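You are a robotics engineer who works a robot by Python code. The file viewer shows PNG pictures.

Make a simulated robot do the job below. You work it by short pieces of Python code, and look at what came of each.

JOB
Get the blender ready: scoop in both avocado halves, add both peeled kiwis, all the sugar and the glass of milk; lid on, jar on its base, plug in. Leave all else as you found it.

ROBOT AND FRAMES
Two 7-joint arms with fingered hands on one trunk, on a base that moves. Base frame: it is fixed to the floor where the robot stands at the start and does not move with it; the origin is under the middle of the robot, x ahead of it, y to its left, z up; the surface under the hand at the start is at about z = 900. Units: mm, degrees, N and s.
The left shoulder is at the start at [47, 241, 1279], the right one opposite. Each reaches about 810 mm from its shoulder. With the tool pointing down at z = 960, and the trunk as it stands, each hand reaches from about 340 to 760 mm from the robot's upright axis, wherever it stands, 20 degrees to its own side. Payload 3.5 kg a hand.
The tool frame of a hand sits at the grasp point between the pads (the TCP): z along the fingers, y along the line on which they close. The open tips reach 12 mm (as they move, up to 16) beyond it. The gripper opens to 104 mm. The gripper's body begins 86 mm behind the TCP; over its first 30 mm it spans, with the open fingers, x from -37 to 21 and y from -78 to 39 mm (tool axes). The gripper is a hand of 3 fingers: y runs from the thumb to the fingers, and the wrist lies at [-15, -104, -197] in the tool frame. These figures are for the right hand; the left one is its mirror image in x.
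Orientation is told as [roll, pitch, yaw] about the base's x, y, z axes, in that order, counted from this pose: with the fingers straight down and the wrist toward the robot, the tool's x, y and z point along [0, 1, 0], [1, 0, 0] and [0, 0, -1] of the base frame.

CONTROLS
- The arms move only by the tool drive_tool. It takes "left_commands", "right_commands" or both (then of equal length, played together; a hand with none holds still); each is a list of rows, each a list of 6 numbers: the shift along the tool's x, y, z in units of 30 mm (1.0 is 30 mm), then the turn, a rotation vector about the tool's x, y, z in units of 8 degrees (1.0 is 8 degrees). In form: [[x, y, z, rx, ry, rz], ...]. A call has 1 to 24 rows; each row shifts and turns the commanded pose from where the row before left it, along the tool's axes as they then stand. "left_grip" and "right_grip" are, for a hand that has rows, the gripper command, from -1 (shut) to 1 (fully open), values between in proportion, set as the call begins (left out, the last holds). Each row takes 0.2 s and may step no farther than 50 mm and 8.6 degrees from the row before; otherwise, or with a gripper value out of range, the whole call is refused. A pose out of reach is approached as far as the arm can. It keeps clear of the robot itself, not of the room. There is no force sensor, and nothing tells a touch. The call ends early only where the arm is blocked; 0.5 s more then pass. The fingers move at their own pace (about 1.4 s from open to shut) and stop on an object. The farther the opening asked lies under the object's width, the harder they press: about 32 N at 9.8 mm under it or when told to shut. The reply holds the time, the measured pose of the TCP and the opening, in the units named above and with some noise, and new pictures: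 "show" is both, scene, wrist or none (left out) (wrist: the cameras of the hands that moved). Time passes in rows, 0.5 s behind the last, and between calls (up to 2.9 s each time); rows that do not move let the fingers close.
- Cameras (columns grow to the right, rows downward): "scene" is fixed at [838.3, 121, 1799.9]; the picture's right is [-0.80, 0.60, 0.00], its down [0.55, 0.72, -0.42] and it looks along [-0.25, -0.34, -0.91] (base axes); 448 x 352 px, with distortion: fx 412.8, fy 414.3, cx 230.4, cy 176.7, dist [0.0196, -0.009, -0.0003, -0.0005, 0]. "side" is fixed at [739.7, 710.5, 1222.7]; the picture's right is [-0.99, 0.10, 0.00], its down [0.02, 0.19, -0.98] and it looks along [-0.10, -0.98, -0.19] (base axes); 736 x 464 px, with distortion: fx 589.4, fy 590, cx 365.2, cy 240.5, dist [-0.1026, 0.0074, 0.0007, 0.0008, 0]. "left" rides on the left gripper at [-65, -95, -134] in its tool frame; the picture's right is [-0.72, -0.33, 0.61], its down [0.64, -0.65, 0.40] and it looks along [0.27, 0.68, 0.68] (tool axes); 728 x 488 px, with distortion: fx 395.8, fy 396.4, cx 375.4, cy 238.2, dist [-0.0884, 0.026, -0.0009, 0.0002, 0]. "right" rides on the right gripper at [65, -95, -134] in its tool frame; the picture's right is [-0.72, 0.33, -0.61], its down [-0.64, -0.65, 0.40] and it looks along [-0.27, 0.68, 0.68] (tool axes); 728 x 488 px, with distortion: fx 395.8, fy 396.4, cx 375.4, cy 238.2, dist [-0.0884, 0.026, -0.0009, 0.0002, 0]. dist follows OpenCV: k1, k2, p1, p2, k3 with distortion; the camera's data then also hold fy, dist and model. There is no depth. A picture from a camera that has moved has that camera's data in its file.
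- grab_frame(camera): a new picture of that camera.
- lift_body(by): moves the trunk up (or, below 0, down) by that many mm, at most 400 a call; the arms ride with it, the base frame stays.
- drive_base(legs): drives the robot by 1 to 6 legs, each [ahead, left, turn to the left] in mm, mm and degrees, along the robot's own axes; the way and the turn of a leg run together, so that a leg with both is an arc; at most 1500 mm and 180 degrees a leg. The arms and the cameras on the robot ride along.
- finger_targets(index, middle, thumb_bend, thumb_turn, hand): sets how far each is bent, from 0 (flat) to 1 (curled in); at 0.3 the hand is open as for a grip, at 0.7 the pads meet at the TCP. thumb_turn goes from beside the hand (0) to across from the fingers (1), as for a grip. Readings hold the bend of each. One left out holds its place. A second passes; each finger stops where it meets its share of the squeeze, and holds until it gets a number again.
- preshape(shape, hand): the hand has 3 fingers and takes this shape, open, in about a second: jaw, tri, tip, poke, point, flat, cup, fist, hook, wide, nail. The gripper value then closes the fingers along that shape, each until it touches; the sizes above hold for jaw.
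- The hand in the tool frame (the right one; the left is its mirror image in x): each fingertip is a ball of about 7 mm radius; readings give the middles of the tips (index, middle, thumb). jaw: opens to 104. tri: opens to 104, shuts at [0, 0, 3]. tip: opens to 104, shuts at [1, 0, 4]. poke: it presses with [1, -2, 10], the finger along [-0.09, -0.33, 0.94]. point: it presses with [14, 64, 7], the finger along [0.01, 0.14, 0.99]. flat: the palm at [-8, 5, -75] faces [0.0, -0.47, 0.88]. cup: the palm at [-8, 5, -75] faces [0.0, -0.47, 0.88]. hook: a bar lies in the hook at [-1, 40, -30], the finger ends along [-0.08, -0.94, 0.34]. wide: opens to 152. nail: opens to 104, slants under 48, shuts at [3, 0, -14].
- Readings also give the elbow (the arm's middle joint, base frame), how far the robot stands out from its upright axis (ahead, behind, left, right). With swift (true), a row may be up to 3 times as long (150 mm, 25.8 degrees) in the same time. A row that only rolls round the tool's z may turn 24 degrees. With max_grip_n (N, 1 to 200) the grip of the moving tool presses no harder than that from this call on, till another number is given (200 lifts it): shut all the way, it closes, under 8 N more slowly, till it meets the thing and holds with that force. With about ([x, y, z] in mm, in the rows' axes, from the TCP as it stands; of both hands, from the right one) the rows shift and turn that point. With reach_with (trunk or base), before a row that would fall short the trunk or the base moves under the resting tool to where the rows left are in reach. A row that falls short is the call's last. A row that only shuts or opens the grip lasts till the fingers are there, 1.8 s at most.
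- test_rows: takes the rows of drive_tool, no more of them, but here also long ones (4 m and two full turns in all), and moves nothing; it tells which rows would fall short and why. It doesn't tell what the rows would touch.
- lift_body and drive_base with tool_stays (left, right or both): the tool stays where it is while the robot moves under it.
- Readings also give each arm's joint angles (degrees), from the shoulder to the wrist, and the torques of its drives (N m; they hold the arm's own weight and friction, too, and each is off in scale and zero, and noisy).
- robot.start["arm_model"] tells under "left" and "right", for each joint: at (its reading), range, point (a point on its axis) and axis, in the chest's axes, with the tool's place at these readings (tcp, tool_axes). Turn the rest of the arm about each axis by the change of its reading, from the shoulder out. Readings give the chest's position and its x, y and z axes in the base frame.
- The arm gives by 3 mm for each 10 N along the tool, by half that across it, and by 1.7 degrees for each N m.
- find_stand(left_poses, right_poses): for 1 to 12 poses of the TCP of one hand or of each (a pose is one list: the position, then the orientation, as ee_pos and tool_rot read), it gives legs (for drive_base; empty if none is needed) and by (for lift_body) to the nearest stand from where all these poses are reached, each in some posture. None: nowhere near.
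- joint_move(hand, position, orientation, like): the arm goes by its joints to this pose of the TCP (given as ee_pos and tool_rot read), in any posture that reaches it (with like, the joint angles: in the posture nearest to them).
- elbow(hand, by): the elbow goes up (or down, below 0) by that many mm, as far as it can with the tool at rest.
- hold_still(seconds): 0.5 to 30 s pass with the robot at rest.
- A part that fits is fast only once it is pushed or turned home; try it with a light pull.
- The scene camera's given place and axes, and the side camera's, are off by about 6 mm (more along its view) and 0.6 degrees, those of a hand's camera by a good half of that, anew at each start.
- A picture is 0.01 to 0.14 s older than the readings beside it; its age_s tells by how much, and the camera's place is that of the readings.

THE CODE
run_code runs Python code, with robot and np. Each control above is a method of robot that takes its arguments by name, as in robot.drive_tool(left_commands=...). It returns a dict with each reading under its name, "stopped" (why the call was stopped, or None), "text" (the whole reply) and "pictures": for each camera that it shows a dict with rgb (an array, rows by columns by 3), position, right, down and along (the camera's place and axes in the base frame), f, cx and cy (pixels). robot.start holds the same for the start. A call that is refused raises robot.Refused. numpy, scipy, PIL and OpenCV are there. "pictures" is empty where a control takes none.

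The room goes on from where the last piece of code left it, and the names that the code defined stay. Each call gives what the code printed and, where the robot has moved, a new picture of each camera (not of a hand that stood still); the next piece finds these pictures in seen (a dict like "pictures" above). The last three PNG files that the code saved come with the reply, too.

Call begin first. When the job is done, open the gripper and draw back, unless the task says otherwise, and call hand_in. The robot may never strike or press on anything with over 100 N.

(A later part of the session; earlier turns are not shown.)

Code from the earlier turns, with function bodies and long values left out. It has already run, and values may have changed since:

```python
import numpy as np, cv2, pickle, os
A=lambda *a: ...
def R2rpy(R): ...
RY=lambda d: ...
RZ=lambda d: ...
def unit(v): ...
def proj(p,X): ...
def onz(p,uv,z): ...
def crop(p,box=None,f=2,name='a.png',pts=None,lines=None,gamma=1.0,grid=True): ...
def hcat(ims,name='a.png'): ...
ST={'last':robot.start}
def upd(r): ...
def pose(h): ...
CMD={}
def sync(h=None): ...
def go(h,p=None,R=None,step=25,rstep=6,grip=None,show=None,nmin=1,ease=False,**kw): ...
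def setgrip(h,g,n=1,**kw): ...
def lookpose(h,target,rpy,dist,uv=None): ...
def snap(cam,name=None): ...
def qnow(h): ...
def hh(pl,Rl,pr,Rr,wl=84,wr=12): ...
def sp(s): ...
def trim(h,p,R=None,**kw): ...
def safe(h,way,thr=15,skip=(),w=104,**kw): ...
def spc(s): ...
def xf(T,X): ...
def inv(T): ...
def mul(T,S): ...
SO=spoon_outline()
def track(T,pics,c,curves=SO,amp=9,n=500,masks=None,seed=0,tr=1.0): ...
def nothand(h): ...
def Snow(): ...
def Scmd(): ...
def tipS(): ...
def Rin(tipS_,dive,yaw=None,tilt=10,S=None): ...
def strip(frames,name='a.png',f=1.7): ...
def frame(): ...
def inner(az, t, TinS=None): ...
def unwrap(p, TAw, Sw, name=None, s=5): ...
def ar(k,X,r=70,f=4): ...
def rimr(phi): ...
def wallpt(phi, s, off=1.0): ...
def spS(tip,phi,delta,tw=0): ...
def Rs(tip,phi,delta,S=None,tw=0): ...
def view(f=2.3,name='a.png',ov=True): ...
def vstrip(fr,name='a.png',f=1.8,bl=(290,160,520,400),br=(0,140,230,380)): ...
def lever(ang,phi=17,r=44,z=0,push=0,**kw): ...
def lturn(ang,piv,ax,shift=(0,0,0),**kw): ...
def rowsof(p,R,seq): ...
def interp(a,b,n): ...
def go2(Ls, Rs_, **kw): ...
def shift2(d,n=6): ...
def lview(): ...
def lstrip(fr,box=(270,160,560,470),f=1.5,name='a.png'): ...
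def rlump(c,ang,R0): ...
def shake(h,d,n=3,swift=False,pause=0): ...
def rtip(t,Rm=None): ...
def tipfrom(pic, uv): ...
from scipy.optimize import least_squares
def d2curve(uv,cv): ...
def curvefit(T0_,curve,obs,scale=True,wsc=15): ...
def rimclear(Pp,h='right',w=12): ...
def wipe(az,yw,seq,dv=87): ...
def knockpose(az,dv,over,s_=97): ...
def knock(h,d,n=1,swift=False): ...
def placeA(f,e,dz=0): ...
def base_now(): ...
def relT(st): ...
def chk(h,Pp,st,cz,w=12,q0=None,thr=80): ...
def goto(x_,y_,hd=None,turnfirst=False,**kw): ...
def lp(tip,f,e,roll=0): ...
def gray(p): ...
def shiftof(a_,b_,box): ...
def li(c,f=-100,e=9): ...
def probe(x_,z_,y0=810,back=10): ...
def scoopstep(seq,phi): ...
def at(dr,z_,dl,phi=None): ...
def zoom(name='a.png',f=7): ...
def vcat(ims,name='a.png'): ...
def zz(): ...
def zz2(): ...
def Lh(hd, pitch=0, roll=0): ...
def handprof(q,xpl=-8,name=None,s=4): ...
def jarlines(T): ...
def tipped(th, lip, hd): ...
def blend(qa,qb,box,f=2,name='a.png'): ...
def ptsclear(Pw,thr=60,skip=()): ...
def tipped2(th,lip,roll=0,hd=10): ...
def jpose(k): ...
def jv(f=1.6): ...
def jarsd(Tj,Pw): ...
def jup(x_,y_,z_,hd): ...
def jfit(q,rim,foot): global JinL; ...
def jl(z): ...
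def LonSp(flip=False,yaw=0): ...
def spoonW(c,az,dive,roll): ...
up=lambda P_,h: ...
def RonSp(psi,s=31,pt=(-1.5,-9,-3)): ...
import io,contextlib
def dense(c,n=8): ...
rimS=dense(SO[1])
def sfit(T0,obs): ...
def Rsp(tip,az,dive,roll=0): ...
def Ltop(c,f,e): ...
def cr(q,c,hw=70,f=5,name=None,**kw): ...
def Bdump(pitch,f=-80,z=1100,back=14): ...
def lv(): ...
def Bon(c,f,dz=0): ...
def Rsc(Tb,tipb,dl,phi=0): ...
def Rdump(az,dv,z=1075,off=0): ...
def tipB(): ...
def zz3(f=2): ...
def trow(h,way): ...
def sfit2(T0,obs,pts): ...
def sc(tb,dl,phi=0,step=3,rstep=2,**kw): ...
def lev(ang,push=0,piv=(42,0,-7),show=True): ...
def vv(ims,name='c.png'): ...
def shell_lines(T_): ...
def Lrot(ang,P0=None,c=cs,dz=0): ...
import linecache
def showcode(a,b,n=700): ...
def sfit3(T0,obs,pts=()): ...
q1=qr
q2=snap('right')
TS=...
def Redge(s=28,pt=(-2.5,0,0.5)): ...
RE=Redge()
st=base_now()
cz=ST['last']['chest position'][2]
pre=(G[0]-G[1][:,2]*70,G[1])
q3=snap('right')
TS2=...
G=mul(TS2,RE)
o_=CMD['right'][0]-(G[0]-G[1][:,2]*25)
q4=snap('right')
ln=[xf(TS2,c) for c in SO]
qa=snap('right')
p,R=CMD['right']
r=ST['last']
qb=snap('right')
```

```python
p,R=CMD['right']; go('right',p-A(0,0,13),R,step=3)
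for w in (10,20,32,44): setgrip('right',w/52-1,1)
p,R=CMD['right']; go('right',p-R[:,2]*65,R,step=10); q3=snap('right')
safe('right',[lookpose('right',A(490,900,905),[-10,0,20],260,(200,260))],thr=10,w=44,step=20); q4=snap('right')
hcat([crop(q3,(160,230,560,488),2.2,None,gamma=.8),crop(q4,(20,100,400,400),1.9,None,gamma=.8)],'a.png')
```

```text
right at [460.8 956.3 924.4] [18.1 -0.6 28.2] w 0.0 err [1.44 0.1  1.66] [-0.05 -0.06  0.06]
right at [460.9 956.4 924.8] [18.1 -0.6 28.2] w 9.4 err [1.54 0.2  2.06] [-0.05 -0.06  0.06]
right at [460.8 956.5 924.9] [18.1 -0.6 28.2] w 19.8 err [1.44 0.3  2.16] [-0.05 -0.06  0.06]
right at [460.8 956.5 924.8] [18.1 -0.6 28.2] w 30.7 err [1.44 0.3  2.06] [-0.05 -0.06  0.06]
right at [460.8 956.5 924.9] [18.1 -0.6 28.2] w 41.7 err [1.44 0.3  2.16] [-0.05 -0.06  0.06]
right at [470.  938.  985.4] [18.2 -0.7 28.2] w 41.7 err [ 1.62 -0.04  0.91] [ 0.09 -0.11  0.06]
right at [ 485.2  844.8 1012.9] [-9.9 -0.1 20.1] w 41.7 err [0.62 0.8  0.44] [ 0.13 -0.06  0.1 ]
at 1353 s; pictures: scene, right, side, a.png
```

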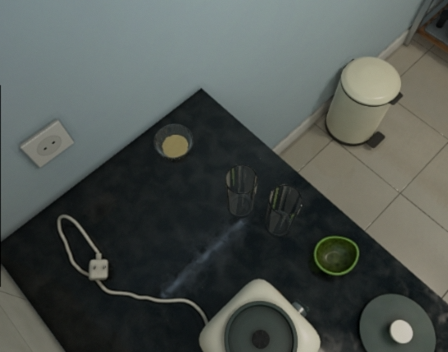

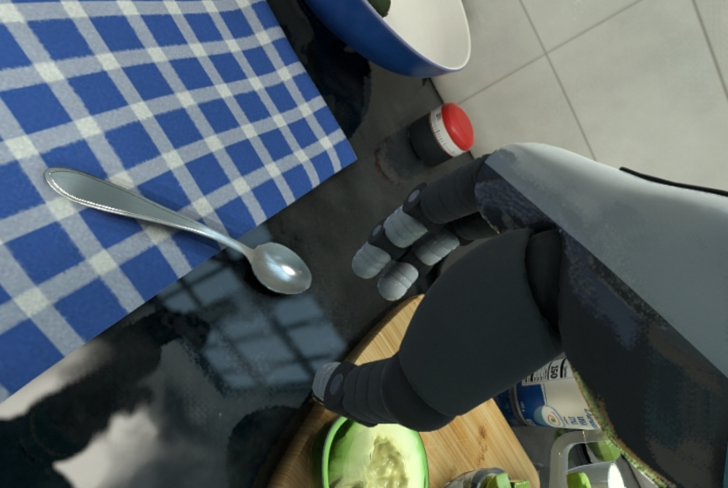

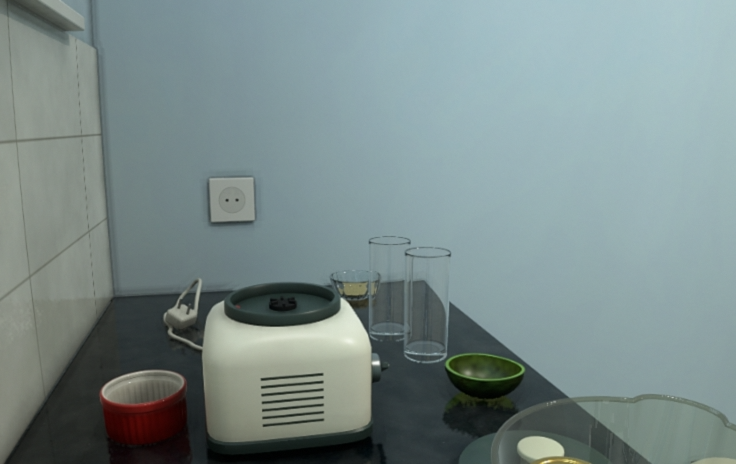

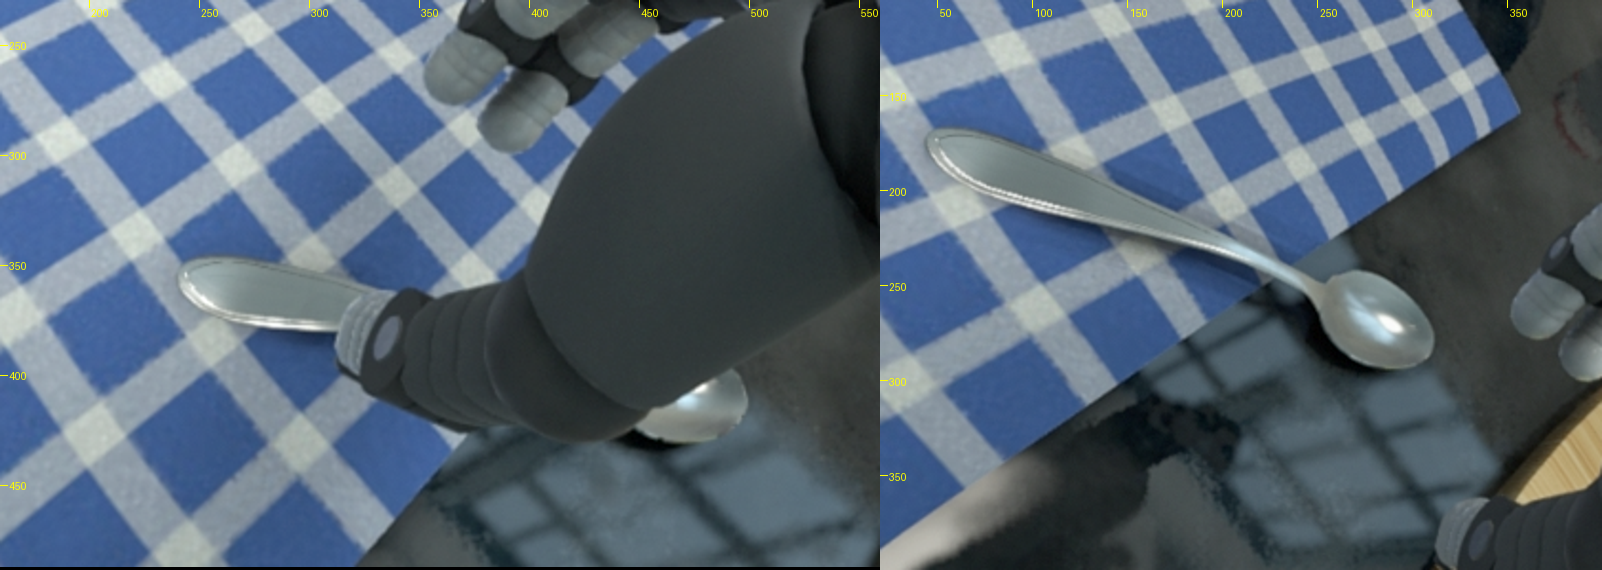

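```python
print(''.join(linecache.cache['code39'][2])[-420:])
tip=onz(q4,(311,283),908); tail=onz(q4,(44,176),905); a_=unit((tip-tail)*A(1,1,0)); az=np.degrees(np.arctan2(a_[1],a_[0])); print(tip.round(),tail.round(),az,np.linalg.norm(tip-tail))
R0_=RZ(az)@RY(1.5); T0=(tip-R0_@A(168,0,7.7),R0_)
with contextlib.redirect_stdout(io.StringIO()):
    TS=track(T0,[q3,q4],spc(100),amp=2.5,n=300,tr=1.5,masks=[nothand('right')]*2)
for s in (0,20,45,75,90,118): print(s,xf(TS,spc(s))[0].round(1))
print(xf(TS,A(168,0,7.7)).round(1),TS[1].round(2))
ln=[xf(TS,c) for c in SO]
hcat([crop(q3,(160,230,560,488),2.2,None,gamma=.8,lines=ln),crop(q4,(20,100,400,400),1.9,None,gamma=.8,lines=ln)],'a.png')
def Rneck(s=78,pt=(-1,0,3.5),pitch=0):
    R=np.c_[A(-1,0,0),A(0,1,0),A(0,0,-1)]; R=RY(pitch)@R
    return (spc(s)-R@A(pt),R)
RN=Rneck(); print(np.linalg.det(RN[1])); G=mul(TS,RN); print(G[0].round(1),np.round(R2rpy(G[1]),1),chk('right',G,st,cz,w=20,q0=qnow('right')))
for yaw in (0,-20,20): print(yaw,hh(*LonSp(False,yaw),*RN,40,7))
for az_ in (-30,-15,0):
  for roll in (0,20):
    Tw=spoonW((560,900,1040),az_,0,roll)
    print(az_,roll,chk('left',mul(Tw,LonSp()),st,cz,w=40,q0=qnow('left')),chk('right',mul(Tw,RN),st,cz,w=7,q0=qnow('right')))
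```

```text
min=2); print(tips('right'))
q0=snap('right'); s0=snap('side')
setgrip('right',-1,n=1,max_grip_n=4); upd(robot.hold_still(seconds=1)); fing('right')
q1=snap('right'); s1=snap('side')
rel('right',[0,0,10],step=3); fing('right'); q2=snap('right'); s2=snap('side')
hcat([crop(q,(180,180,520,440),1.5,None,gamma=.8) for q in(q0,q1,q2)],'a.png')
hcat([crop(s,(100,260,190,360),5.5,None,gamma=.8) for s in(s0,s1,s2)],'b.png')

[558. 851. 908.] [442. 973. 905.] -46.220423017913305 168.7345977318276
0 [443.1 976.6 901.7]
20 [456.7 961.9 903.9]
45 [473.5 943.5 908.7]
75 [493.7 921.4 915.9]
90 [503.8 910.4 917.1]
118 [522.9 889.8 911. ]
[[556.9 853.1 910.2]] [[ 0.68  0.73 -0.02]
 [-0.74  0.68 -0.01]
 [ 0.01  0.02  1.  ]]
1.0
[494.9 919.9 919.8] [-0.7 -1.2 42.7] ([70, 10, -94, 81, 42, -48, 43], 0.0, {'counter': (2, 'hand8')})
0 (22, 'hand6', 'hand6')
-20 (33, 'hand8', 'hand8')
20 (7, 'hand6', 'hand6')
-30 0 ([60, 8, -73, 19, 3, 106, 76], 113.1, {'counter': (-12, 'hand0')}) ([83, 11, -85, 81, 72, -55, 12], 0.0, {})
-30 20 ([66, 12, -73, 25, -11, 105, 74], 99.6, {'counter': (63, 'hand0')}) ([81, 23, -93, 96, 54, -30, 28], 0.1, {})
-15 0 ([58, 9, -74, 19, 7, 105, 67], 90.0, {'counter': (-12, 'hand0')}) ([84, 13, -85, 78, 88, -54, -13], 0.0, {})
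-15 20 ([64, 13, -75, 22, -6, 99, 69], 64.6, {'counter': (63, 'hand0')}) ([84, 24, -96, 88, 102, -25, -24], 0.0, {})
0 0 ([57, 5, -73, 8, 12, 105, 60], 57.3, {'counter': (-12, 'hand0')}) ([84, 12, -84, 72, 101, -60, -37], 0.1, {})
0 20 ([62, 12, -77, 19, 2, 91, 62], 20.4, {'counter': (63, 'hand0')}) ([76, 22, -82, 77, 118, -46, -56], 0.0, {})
at 1353 s; pictures: a.png
```

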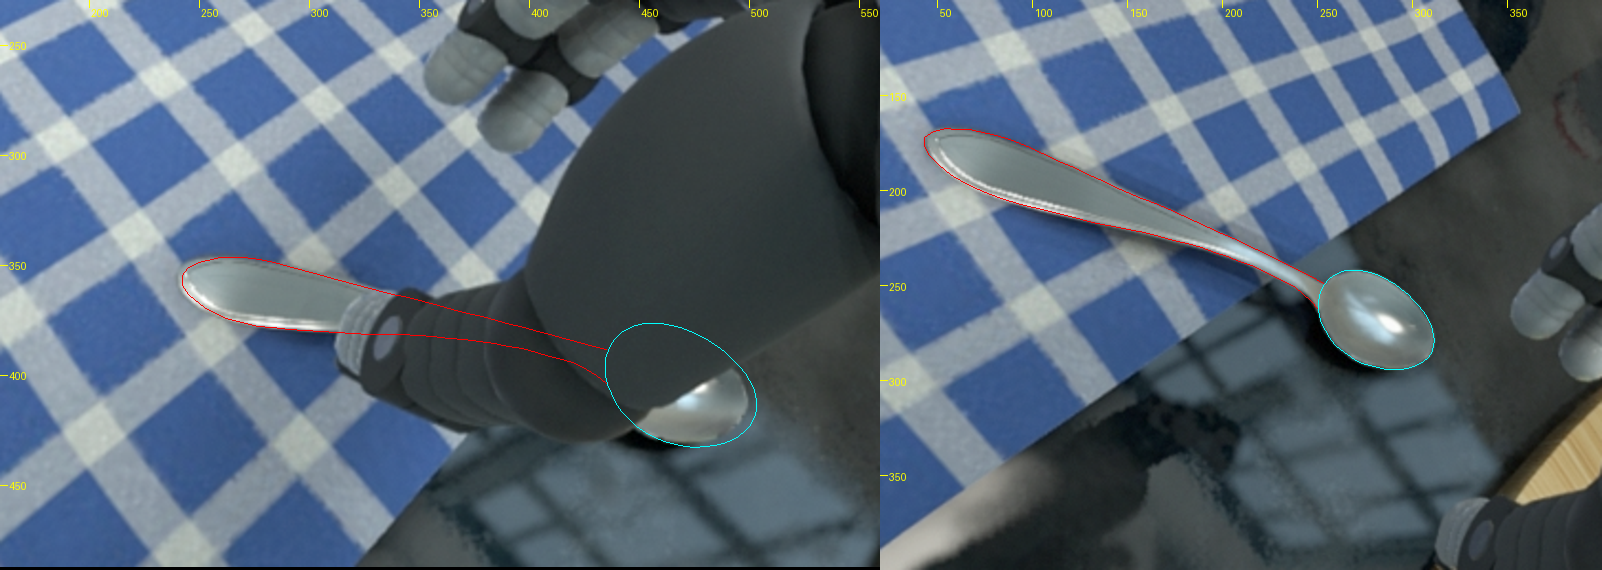

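```python
TS=(T0[0],T0[1]); print(xf(TS,spc(0)).round(1),xf(TS,spc(80)).round(1),xf(TS,A(143,0,0)).round(1))
RN=Rneck(80)
for c in [(470,900,1090),(440,880,1080)]:
 for az_ in (-15,0,10):
  for roll in (20,35):
    Tw=spoonW(c,az_,0,roll)
    print(c,az_,roll,chk('left',mul(Tw,LonSp(False,-15)),st,cz,w=40,q0=A(40,40,-60,90,60,50,30)),chk('right',mul(Tw,RN),st,cz,w=7,q0=A(84,20,-90,80,90,-40,0)))
G=mul(TS,RN); setgrip('right',24/52-1,1,max_grip_n=5)
safe('right',[(G[0]+A(0,0,45),G[1])],thr=10,w=24,step=15); q5=snap('right')
ln=[xf(TS,c) for c in SO]; crop(q5,(100,200,560,460),3,'a.png',gamma=.8,lines=ln)
```

```text
[[441.9 972.7 905.8]] [[497.5 914.7 917.7]] [[540.8 869.6 901. ]]
(470, 900, 1090) -15 20 ([68, 7, -84, 14, 0, 113, 76], 9.1, {}) ([86, 32, -91, 114, 71, -32, 14], 0.0, {})
(470, 900, 1090) -15 35 ([76, 15, -97, 31, 0, 100, 78], 0.0, {}) ([75, 38, -88, 116, 62, -16, 10], 0.0, {})
(470, 900, 1090) 0 20 ([67, 27, -90, 51, 10, 85, 68], 0.0, {}) ([80, 32, -82, 105, 103, -40, -29], 0.0, {})
(470, 900, 1090) 0 35 ([75, 33, -96, 63, 4, 72, 75], 0.0, {}) ([65, 36, -73, 105, 115, -35, -50], 0.0, {})
(470, 900, 1090) 10 20 ([64, 36, -88, 67, 14, 70, 61], 0.0, {}) ([77, 30, -77, 97, 114, -51, -47], 0.0, {})
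(470, 900, 1090) 10 35 ([74, 41, -96, 77, 8, 57, 71], 0.0, {}) ([64, 32, -67, 95, 125, -50, -64], 0.0, {})
(440, 880, 1080) -15 20 ([67, 14, -92, 33, 6, 103, 72], 0.1, {}) ([84, 37, -92, 122, 63, -32, 20], 0.0, {})
(440, 880, 1080) -15 35 ([75, 22, -98, 50, 0, 88, 76], 0.0, {}) ([71, 44, -87, 124, 53, -17, 16], 0.0, {})
(440, 880, 1080) 0 20 ([64, 30, -91, 63, 10, 77, 64], 0.0, {}) ([79, 38, -85, 114, 100, -37, -26], 0.0, {})
(440, 880, 1080) 0 35 ([74, 35, -97, 73, 4, 64, 72], 0.2, {}) ([64, 42, -75, 113, 115, -31, -50], 0.0, {})
(440, 880, 1080) 10 20 ([61, 38, -89, 76, 14, 64, 57], 0.0, {}) ([76, 36, -79, 106, 113, -48, -45], 0.1, {})
(440, 880, 1080) 10 35 ([72, 42, -96, 85, 8, 50, 67], 0.0, {}) ([61, 39, -69, 104, 125, -47, -64], 0.0, {})
right at [ 485.1  845.  1012.9] [-9.8 -0.1 20.1] w 23.7 err [0.52 1.   0.44] [ 0.22 -0.03  0.1 ]
right at [498.4 915.2 964.6] [ 1.5  0.2 43.9] w 23.7 err [ 1.52 -0.2  -1.63] [-0.14  0.14  0.12]
at 1356 s; pictures: scene, right, side, a.png
```

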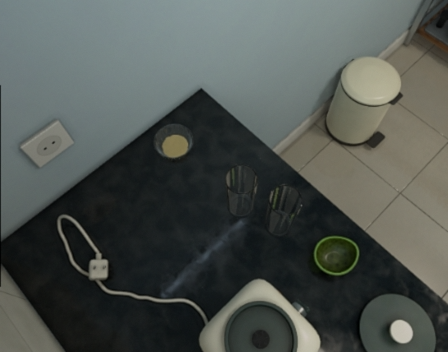

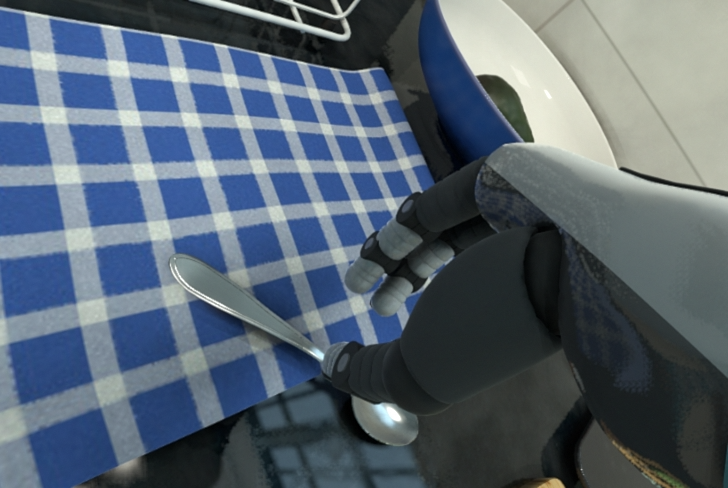

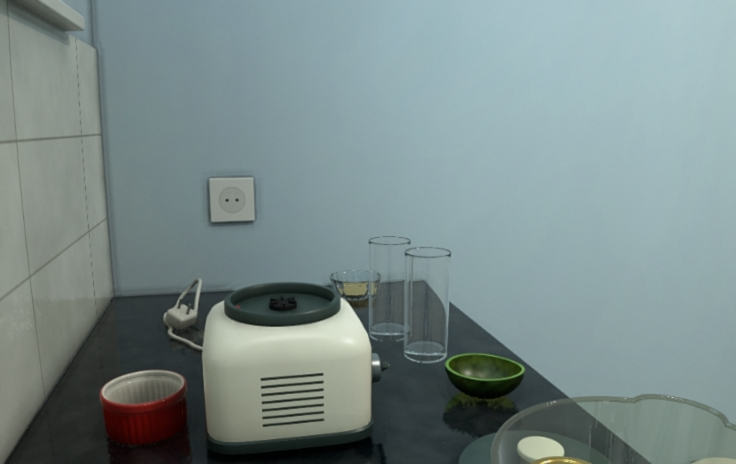

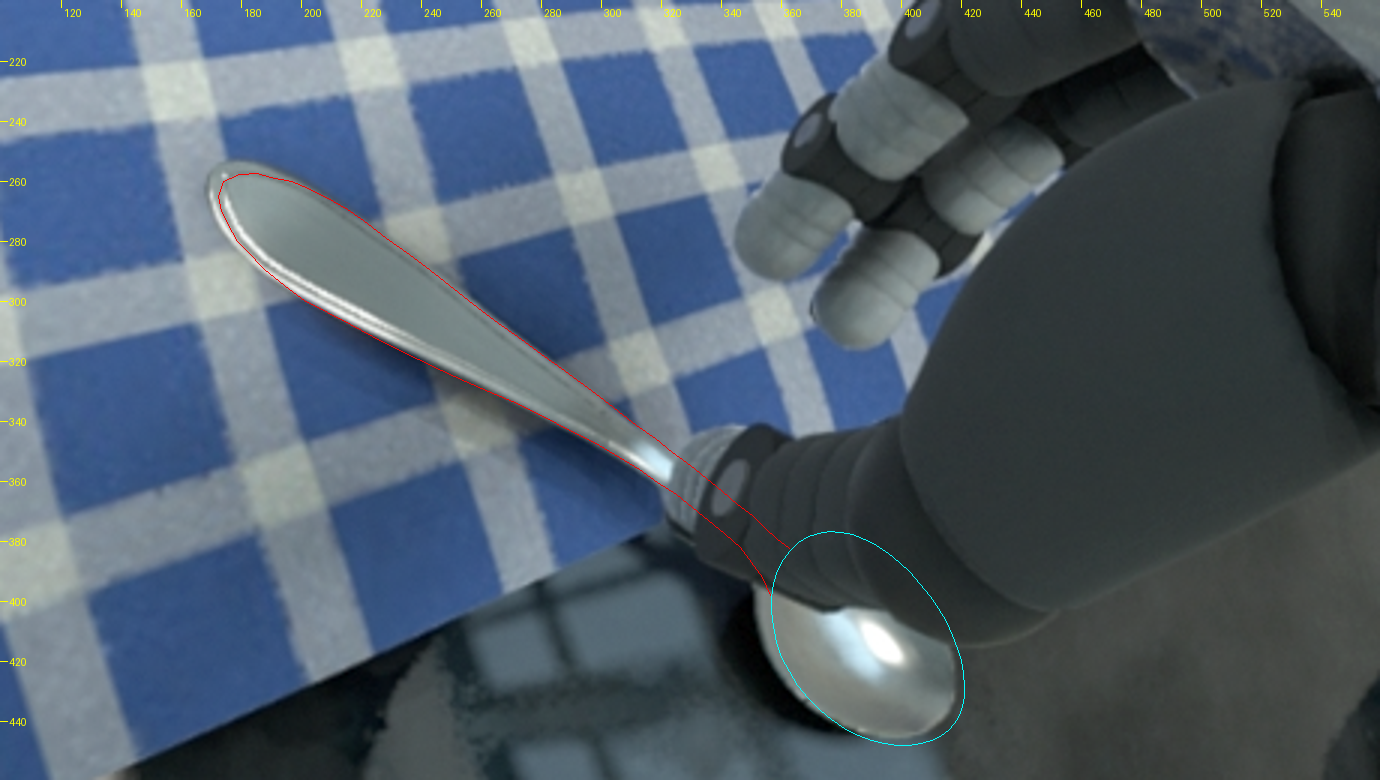

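```python
with contextlib.redirect_stdout(io.StringIO()):
    TS2=track(TS,[q3,q4,q5],spc(80),amp=1.2,n=300,tr=1.2,masks=[nothand('right')]*3)
print([xf(TS2,spc(s))[0].round(1).tolist() for s in (0,80,118)],xf(TS2,A(143,0,0)).round(1))
RN=Rneck(82,(-0.5,0,2.5)); G=mul(TS2,RN); G=(G[0],mul(TS,RN)[1]); print(G[0].round(1))
go('right',G[0]+A(0,0,15),G[1],step=8); trim('right',G[0]+A(0,0,15)); o_=CMD['right'][0]-G[0]-A(0,0,15)
go('right',G[0]+o_,G[1],step=4); print(xf(mul(inv(pose('right')),TS2),spc(82)).round(1))
setgrip('right',14/52-1,1); qa=snap('right'); print(ST['last']['right_fingertips'])
ln=[xf(TS2,c) for c in SO]; crop(qa,(220,220,460,400),4,'a.png',gamma=.8,lines=ln,pts=xf(qa['tool'],A(ST['last']['right_fingertips'])))
```

```text
[[443.5, 976.8, 900.3], [497.0, 917.7, 915.8], [523.0, 889.8, 910.4]] [[540.3 871.6 901.9]]
[497.9 916.6 918.4]
right at [498.7 918.4 933.8] [ 1.5  0.2 43.9] w 23.7 err [0.79 1.84 0.42] [-0.14  0.14  0.12]
right at [498.8 915.4 932.7] [ 1.4  0.  43.8] w 23.7 err [ 1.68  0.69 -0.27] [-0.07 -0.07  0.02]
right at [499.1 916.  917.8] [ 1.5  0.2 43.9] w 23.7 err [ 1.98  1.29 -0.17] [-0.14  0.14  0.12]
[[ 0.6 -0.4  1.9]]
right at [499.3 915.6 917.9] [ 1.4  0.2 43.8] w 14.4 err [ 2.18  0.89 -0.07] [-0.21  0.08  0.02]
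[[9.0, 13.7, 4.2], [-7.8, 13.9, 3.8], [-0.5, -14.2, 4.0]]
at 1361 s; pictures: scene, right, side, a.png
```

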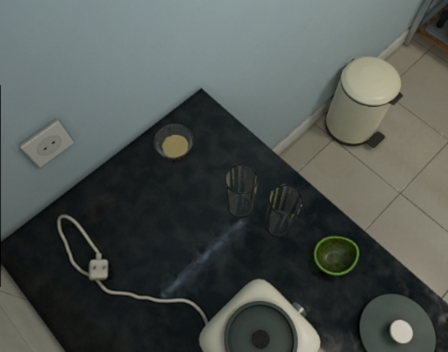

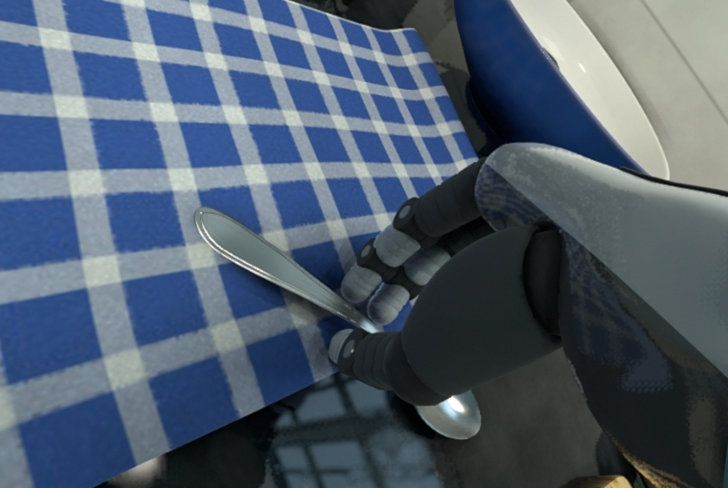

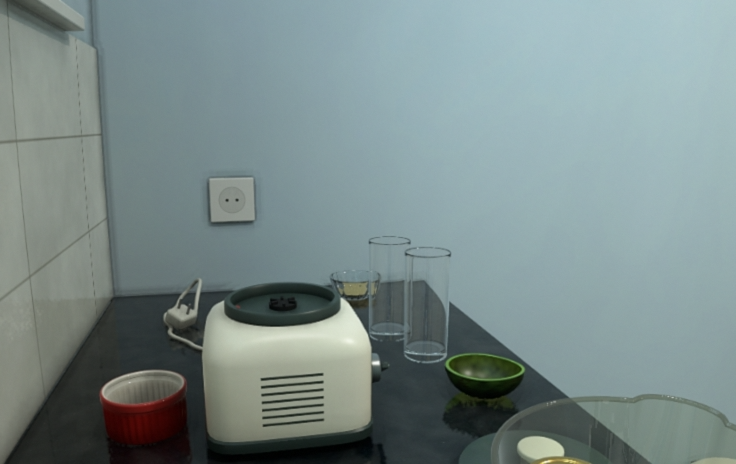

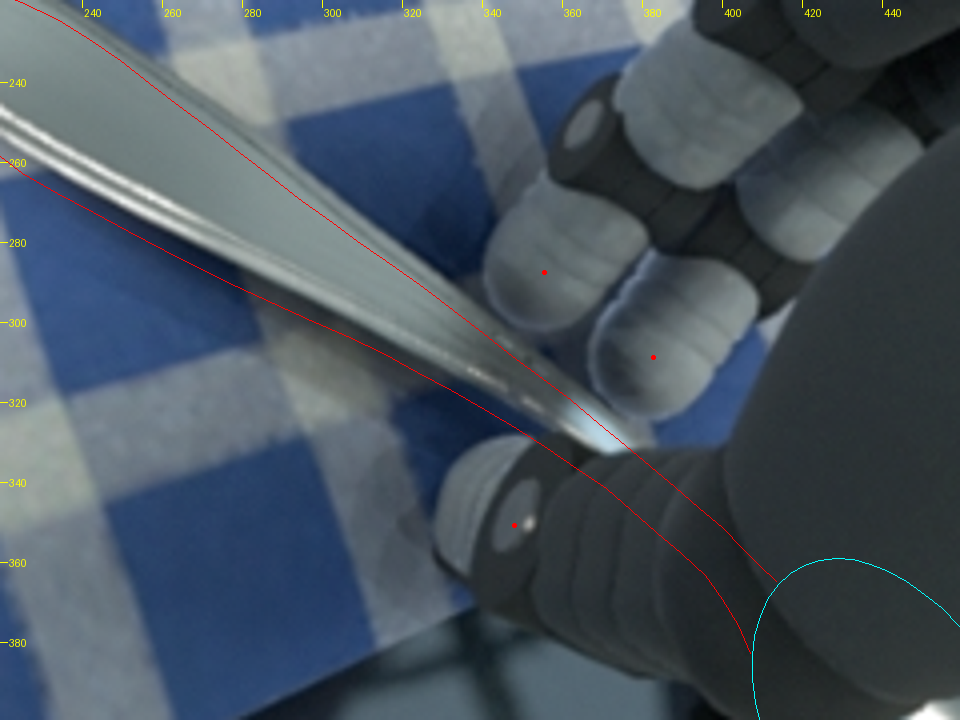

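```python
p,R=CMD['right']; go('right',p+A(0,0,2.8),R,step=2)
setgrip('right',-1,1,max_grip_n=5); upd(robot.hold_still(seconds=1.5)); r=ST['last']; print(r['right_gripper_width'],r['right_fingertips']); qa=snap('right')
p,R=CMD['right']; go('right',p+A(0,0,10),R,step=3); r=ST['last']; print(r['right_gripper_width'],r['right_fingertips']); qb=snap('right')
hcat([crop(qa,(170,170,520,460),2.3,None,gamma=.8),crop(qb,(170,170,520,460),2.3,None,gamma=.8)],'a.png')
```

```text
right at [498.2 915.5 920.6] [ 1.4  0.2 43.8] w 15.2 err [ 1.08  0.79 -0.17] [-0.21  0.08  0.02]
right at [496.8 915.5 920.3] [ 1.4  0.2 43.8] w 3.7 err [-0.32  0.79 -0.47] [-0.21  0.08  0.02]
0.9 [[9.1, 7.5, 4.0], [-9.2, 6.5, 4.0], [0.4, -10.7, 3.2]]
right at [498.3 915.  929.7] [ 1.5  0.  43.8] w 0.7 err [ 1.18  0.29 -1.07] [0.   0.   0.02]
0.7 [[9.6, 3.3, 3.4], [-9.1, 4.2, 2.9], [0.0, -5.4, 2.1]]
at 1365 s; pictures: scene, right, side, a.png
```

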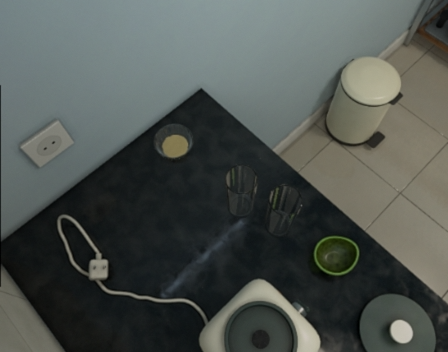

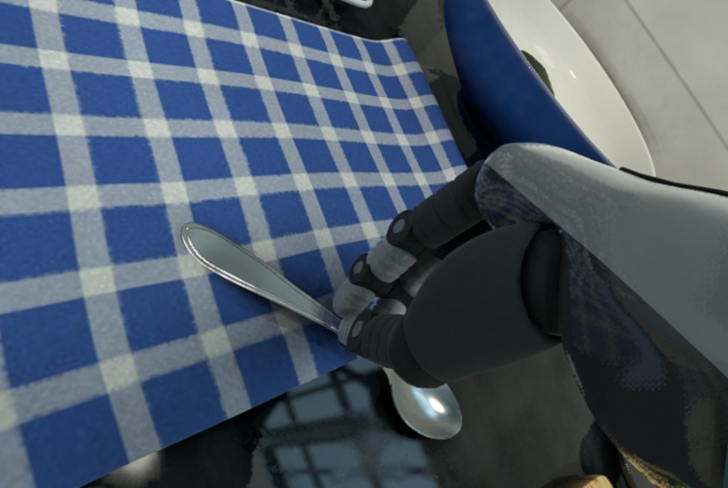

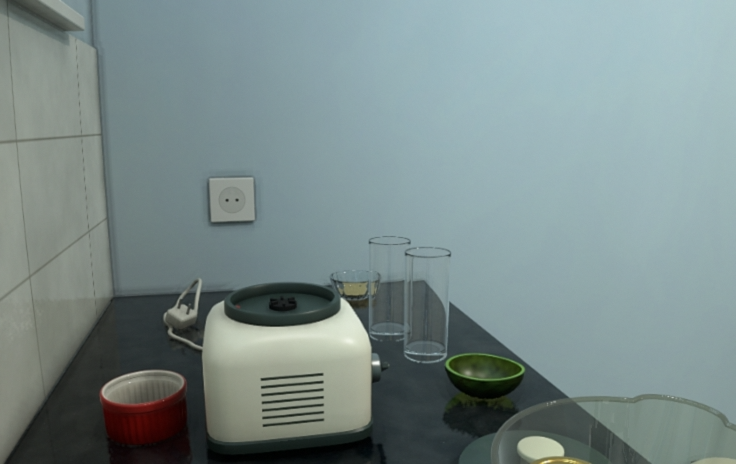

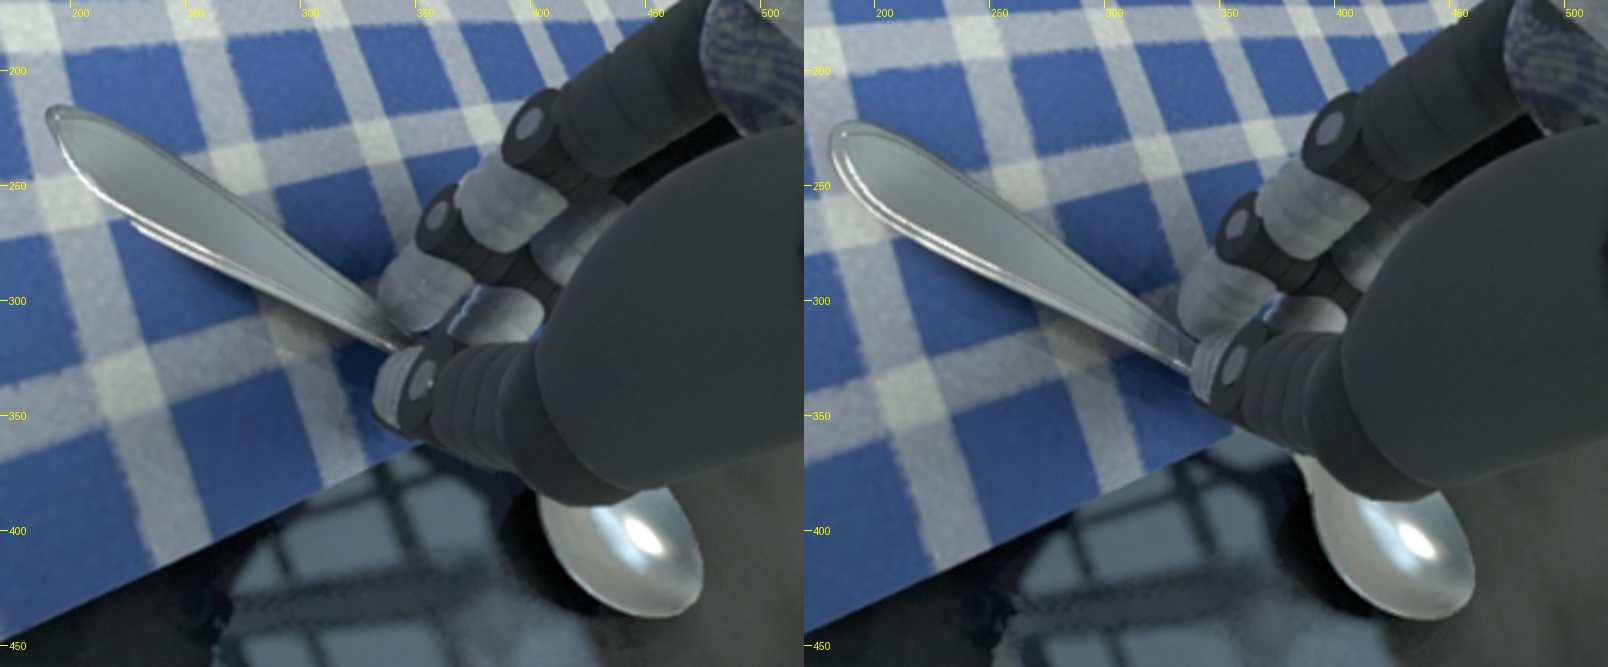

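```python
setgrip('right',18/52-1,1)
p,R=CMD['right']; go('right',p+A(0,0,-14.3)+R@A(0,0.5,0),R,step=4); q6=snap('right')
setgrip('right',-1,1,max_grip_n=5); upd(robot.hold_still(seconds=2)); r=ST['last']; print(r['right_gripper_width'],r['right_fingertips']); qa=snap('right')
p,R=CMD['right']; go('right',p+A(0,0,10),R,step=3); r=ST['last']; print(r['right_gripper_width'],r['right_fingertips']); qb=snap('right')
hcat([crop(qa,(170,170,520,460),2.3,None,gamma=.8),crop(qb,(170,170,520,460),2.3,None,gamma=.8)],'a.png')
```

```text
right at [498.4 914.9 929.8] [ 1.5  0.1 43.8] w 18.1 err [ 1.28  0.19 -0.97] [-0.07  0.07  0.02]
right at [495.9 916.3 916.2] [ 1.5  0.1 43.9] w 18.1 err [-1.58  1.24 -0.27] [-0.07  0.07  0.12]
right at [496.  916.2 916.5] [ 1.5  0.2 43.8] w 2.2 err [-1.48  1.14  0.03] [-0.14  0.14  0.02]
1.7 [[7.3, 2.8, 3.6], [-8.1, 3.3, 3.5], [0.1, -6.8, 2.3]]
right at [498.7 914.5 926.7] [ 1.5  0.2 43.8] w 0.2 err [ 1.22 -0.56  0.23] [-0.14  0.14  0.02]
0.2 [[7.9, 3.8, 3.4], [-8.1, 3.3, 3.5], [-0.1, -8.0, 1.9]]
at 1372 s; pictures: scene, right, side, a.png
```

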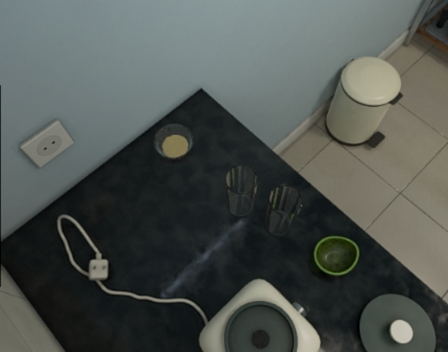

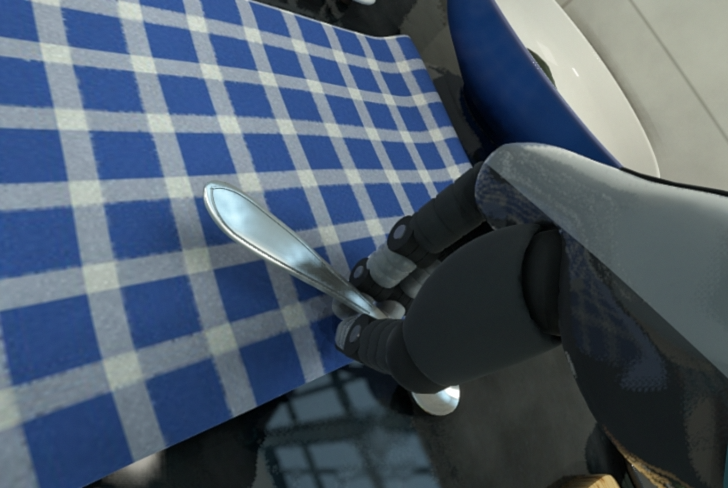

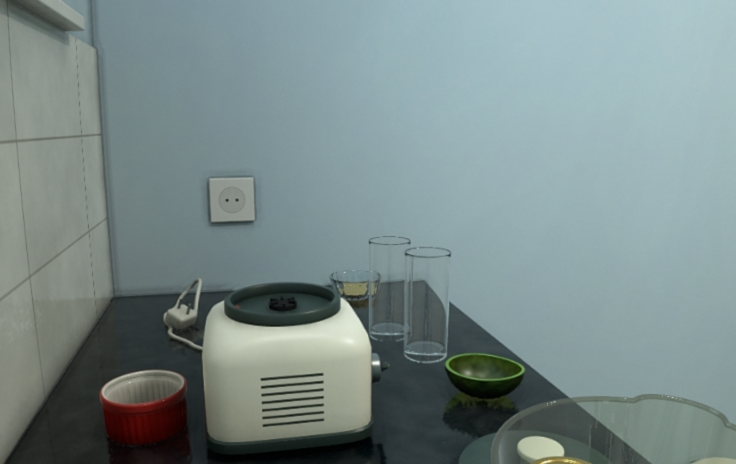

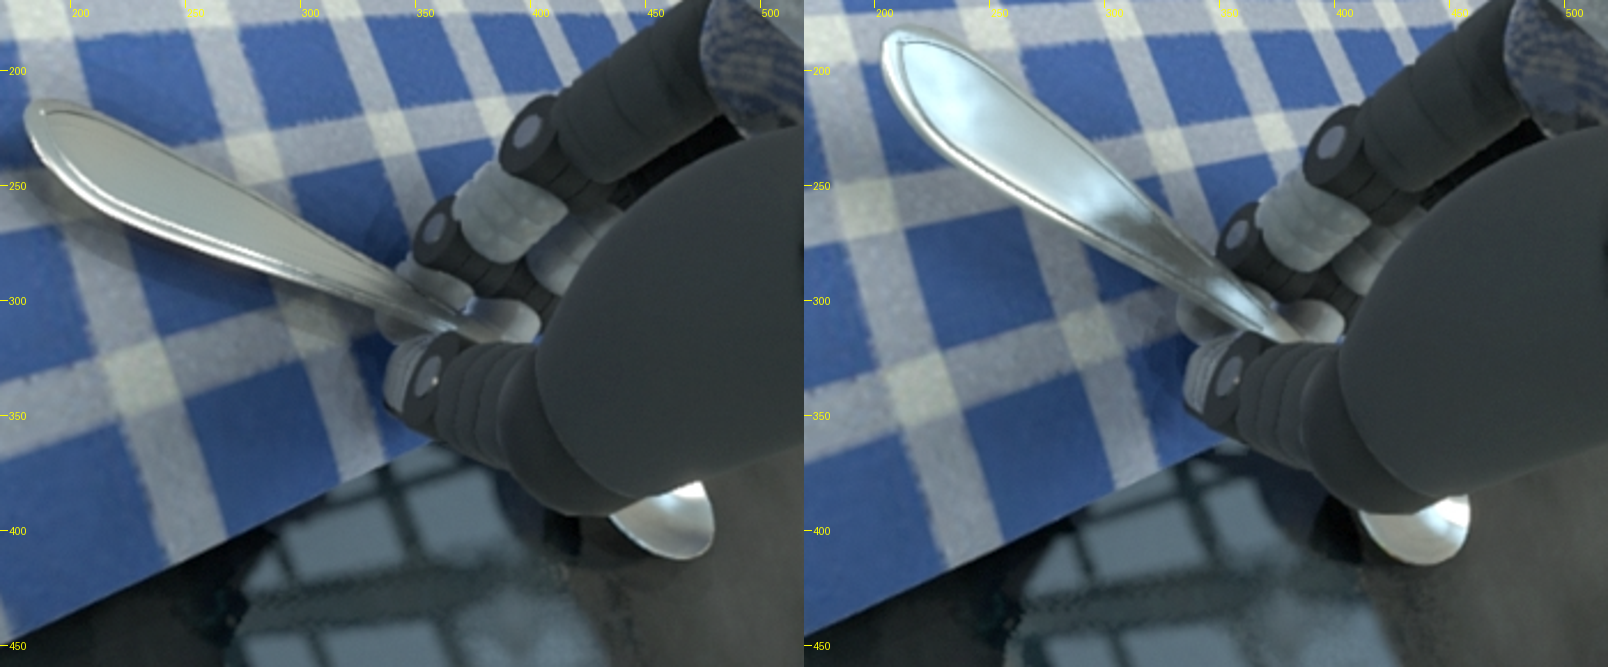

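```python
p,R=CMD['right']; go('right',p+A(0,0,-13),R,step=3)
setgrip('right',8/52-1,1); setgrip('right',22/52-1,1)
p,R=CMD['right']; go('right',p+A(0,0,40),R,step=8); q7=snap('right')
with contextlib.redirect_stdout(io.StringIO()):
    TS3=track(TS2,[q7],spc(80),amp=1.5,n=300,tr=1.5,masks=[nothand('right')])
print([xf(TS3,spc(s))[0].round(1).tolist() for s in (0,80,118)],xf(TS3,A(143,0,0)).round(1))
ln=[xf(TS2,c) for c in SO]; crop(q7,(130,200,500,470),3,'a.png',gamma=.8,lines=ln)
```

```text
right at [497.4 916.  913. ] [ 1.5  0.1 43.8] w 0.3 err [-0.08  0.94 -0.47] [-0.07  0.07  0.02]
right at [497.3 915.5 913.5] [ 1.5  0.1 43.8] w 11.1 err [-0.18  0.44  0.03] [-0.07  0.07  0.02]
right at [497.  915.8 914.2] [ 1.5  0.1 43.8] w 21.2 err [-0.48  0.74  0.73] [-0.07  0.07  0.02]
right at [498.8 916.  954.2] [ 1.5  0.1 43.7] w 20.7 err [1.32 0.94 0.73] [-0.07  0.07 -0.08]
[[446.0, 985.4, 885.3], [492.0, 924.9, 914.0], [516.2, 895.0, 915.2]] [[533.  874.8 911. ]]
at 1377 s; pictures: scene, right, side, a.png
```

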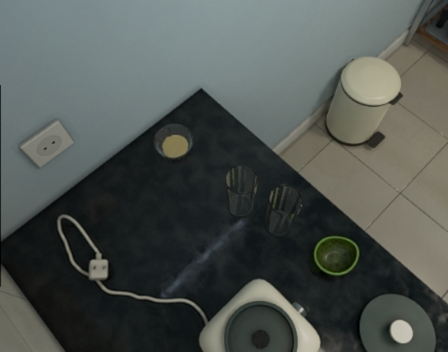

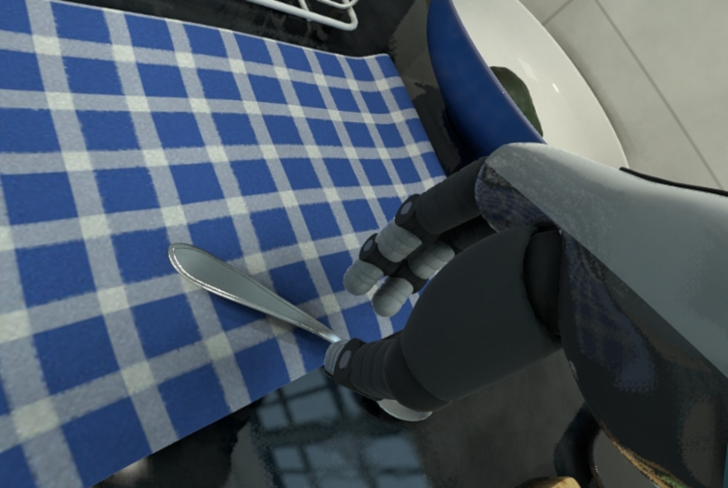

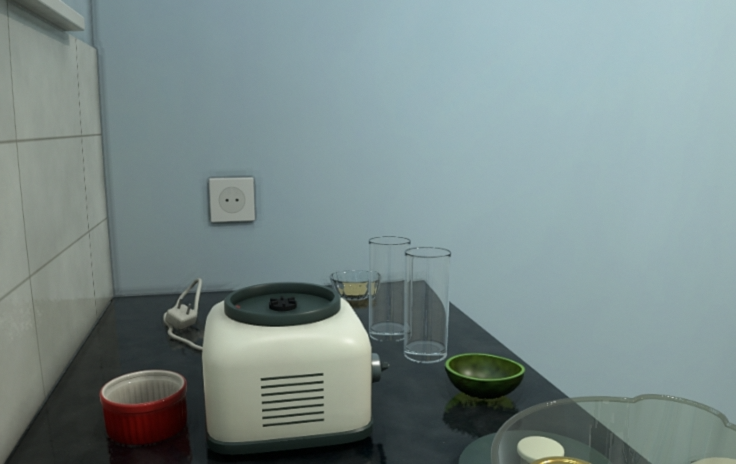

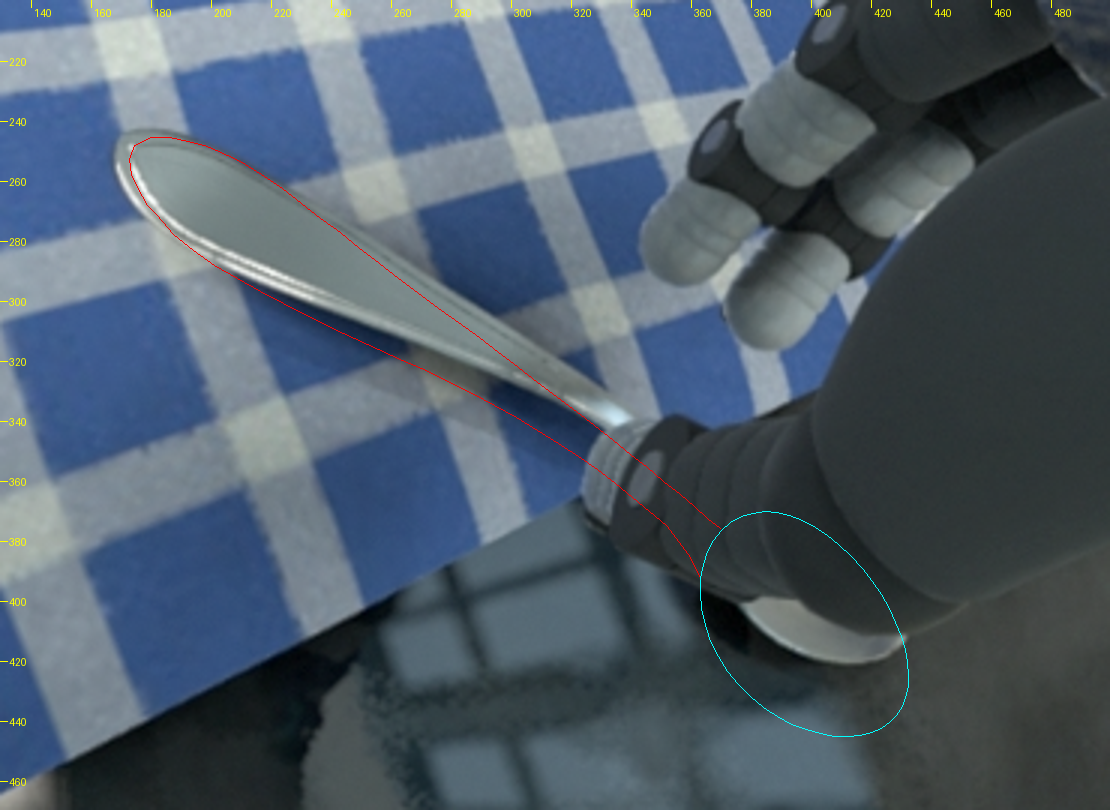

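```python
def planefit(T0,obs):
    c=xf(T0,spc(80))[0]
    mk=lambda v:(c+A(v[0],v[1],0)+RZ(v[2])@(T0[0]-c),RZ(v[2])@T0[1])
    s=least_squares(lambda v:np.concatenate([d2curve(np.array(uv,float),proj(q,xf(mk(v),cv))) for q,cv,uv in obs]),np.zeros(3),loss='soft_l1'); print(s.x.round(1),np.sqrt(np.mean(s.fun**2)).round(2)); return mk(s.x)
def dense(c,n=6):
    t=np.linspace(0,len(c)-1,len(c)*n); return np.c_[[np.interp(t,np.arange(len(c)),c[:,k]) for k in range(3)]].T
HO=dense(SO[0])
TS4=planefit(TS,[(q7,HO,[(168,254),(173,244),(185,243),(210,253),(250,280),(290,306),(330,331),(178,274),(200,288),(240,305),(290,326),(325,342)]),(q7,rimS,[(380,402),(395,414),(410,420),(425,418)])])
print([xf(TS4,spc(s))[0].round(1).tolist() for s in (0,96,118)])
RN=Rneck(96,(0,0,0)); G=mul(TS4,RN); G[0][2]=914.5; print(G[0].round(1),np.round(R2rpy(G[1]),1))
go('right',G[0]+A(0,0,22),G[1],step=8); q8=snap('right'); go('right',*G,step=4); 
setgrip('right',-1,1,max_grip_n=5); upd(robot.hold_still(seconds=2)); r=ST['last']; print(r['right_gripper_width'],r['right_fingertips']); qa=snap('right')
p,R=CMD['right']; go('right',p+A(0,0,22),R,step=3); r=ST['last']; print(r['right_gripper_width'],r['right_fingertips']); qb=snap('right')
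hcat([crop(q8,(130,150,520,460),1.5,None,gamma=.8,lines=[xf(TS4,c) for c in SO]),crop(qa,(130,150,520,460),1.5,None,gamma=.8),crop(qb,(130,150,520,460),1.5,None,gamma=.8)],'a.png')
```

```text
[2.  7.3 5.6] 1.81
[[438.5, 974.3, 905.8], [511.7, 911.6, 917.1], [528.3, 897.4, 910.6]]
[511.7 911.6 914.5] [ 1.5  0.  49.4]
right at [513.4 911.8 937.1] [ 1.5  0.3 49.2] w 20.3 err [1.72 0.17 0.6 ] [-0.23  0.2  -0.2 ]
right at [511.6 911.6 915.2] [ 1.6  0.  49. ] w 20.3 err [-0.08 -0.03  0.7 ] [ 0.07  0.08 -0.4 ]
right at [511.7 911.8 915.4] [ 1.6  0.  49. ] w 3.3 err [0.02 0.17 0.9 ] [ 0.07  0.08 -0.4 ]
0.2 [[8.0, 0.4, 4.6], [-9.6, 2.9, 4.7], [-1.7, -4.8, 3.3]]
right at [511.1 912.1 935. ] [ 1.6  0.1 49. ] w 0.2 err [-0.58  0.47 -1.5 ] [-0.01  0.14 -0.4 ]
0.2 [[9.5, 1.2, 3.4], [-9.6, 2.9, 4.7], [-1.7, -4.8, 3.3]]
at 1384 s; pictures: scene, right, side, a.png
```

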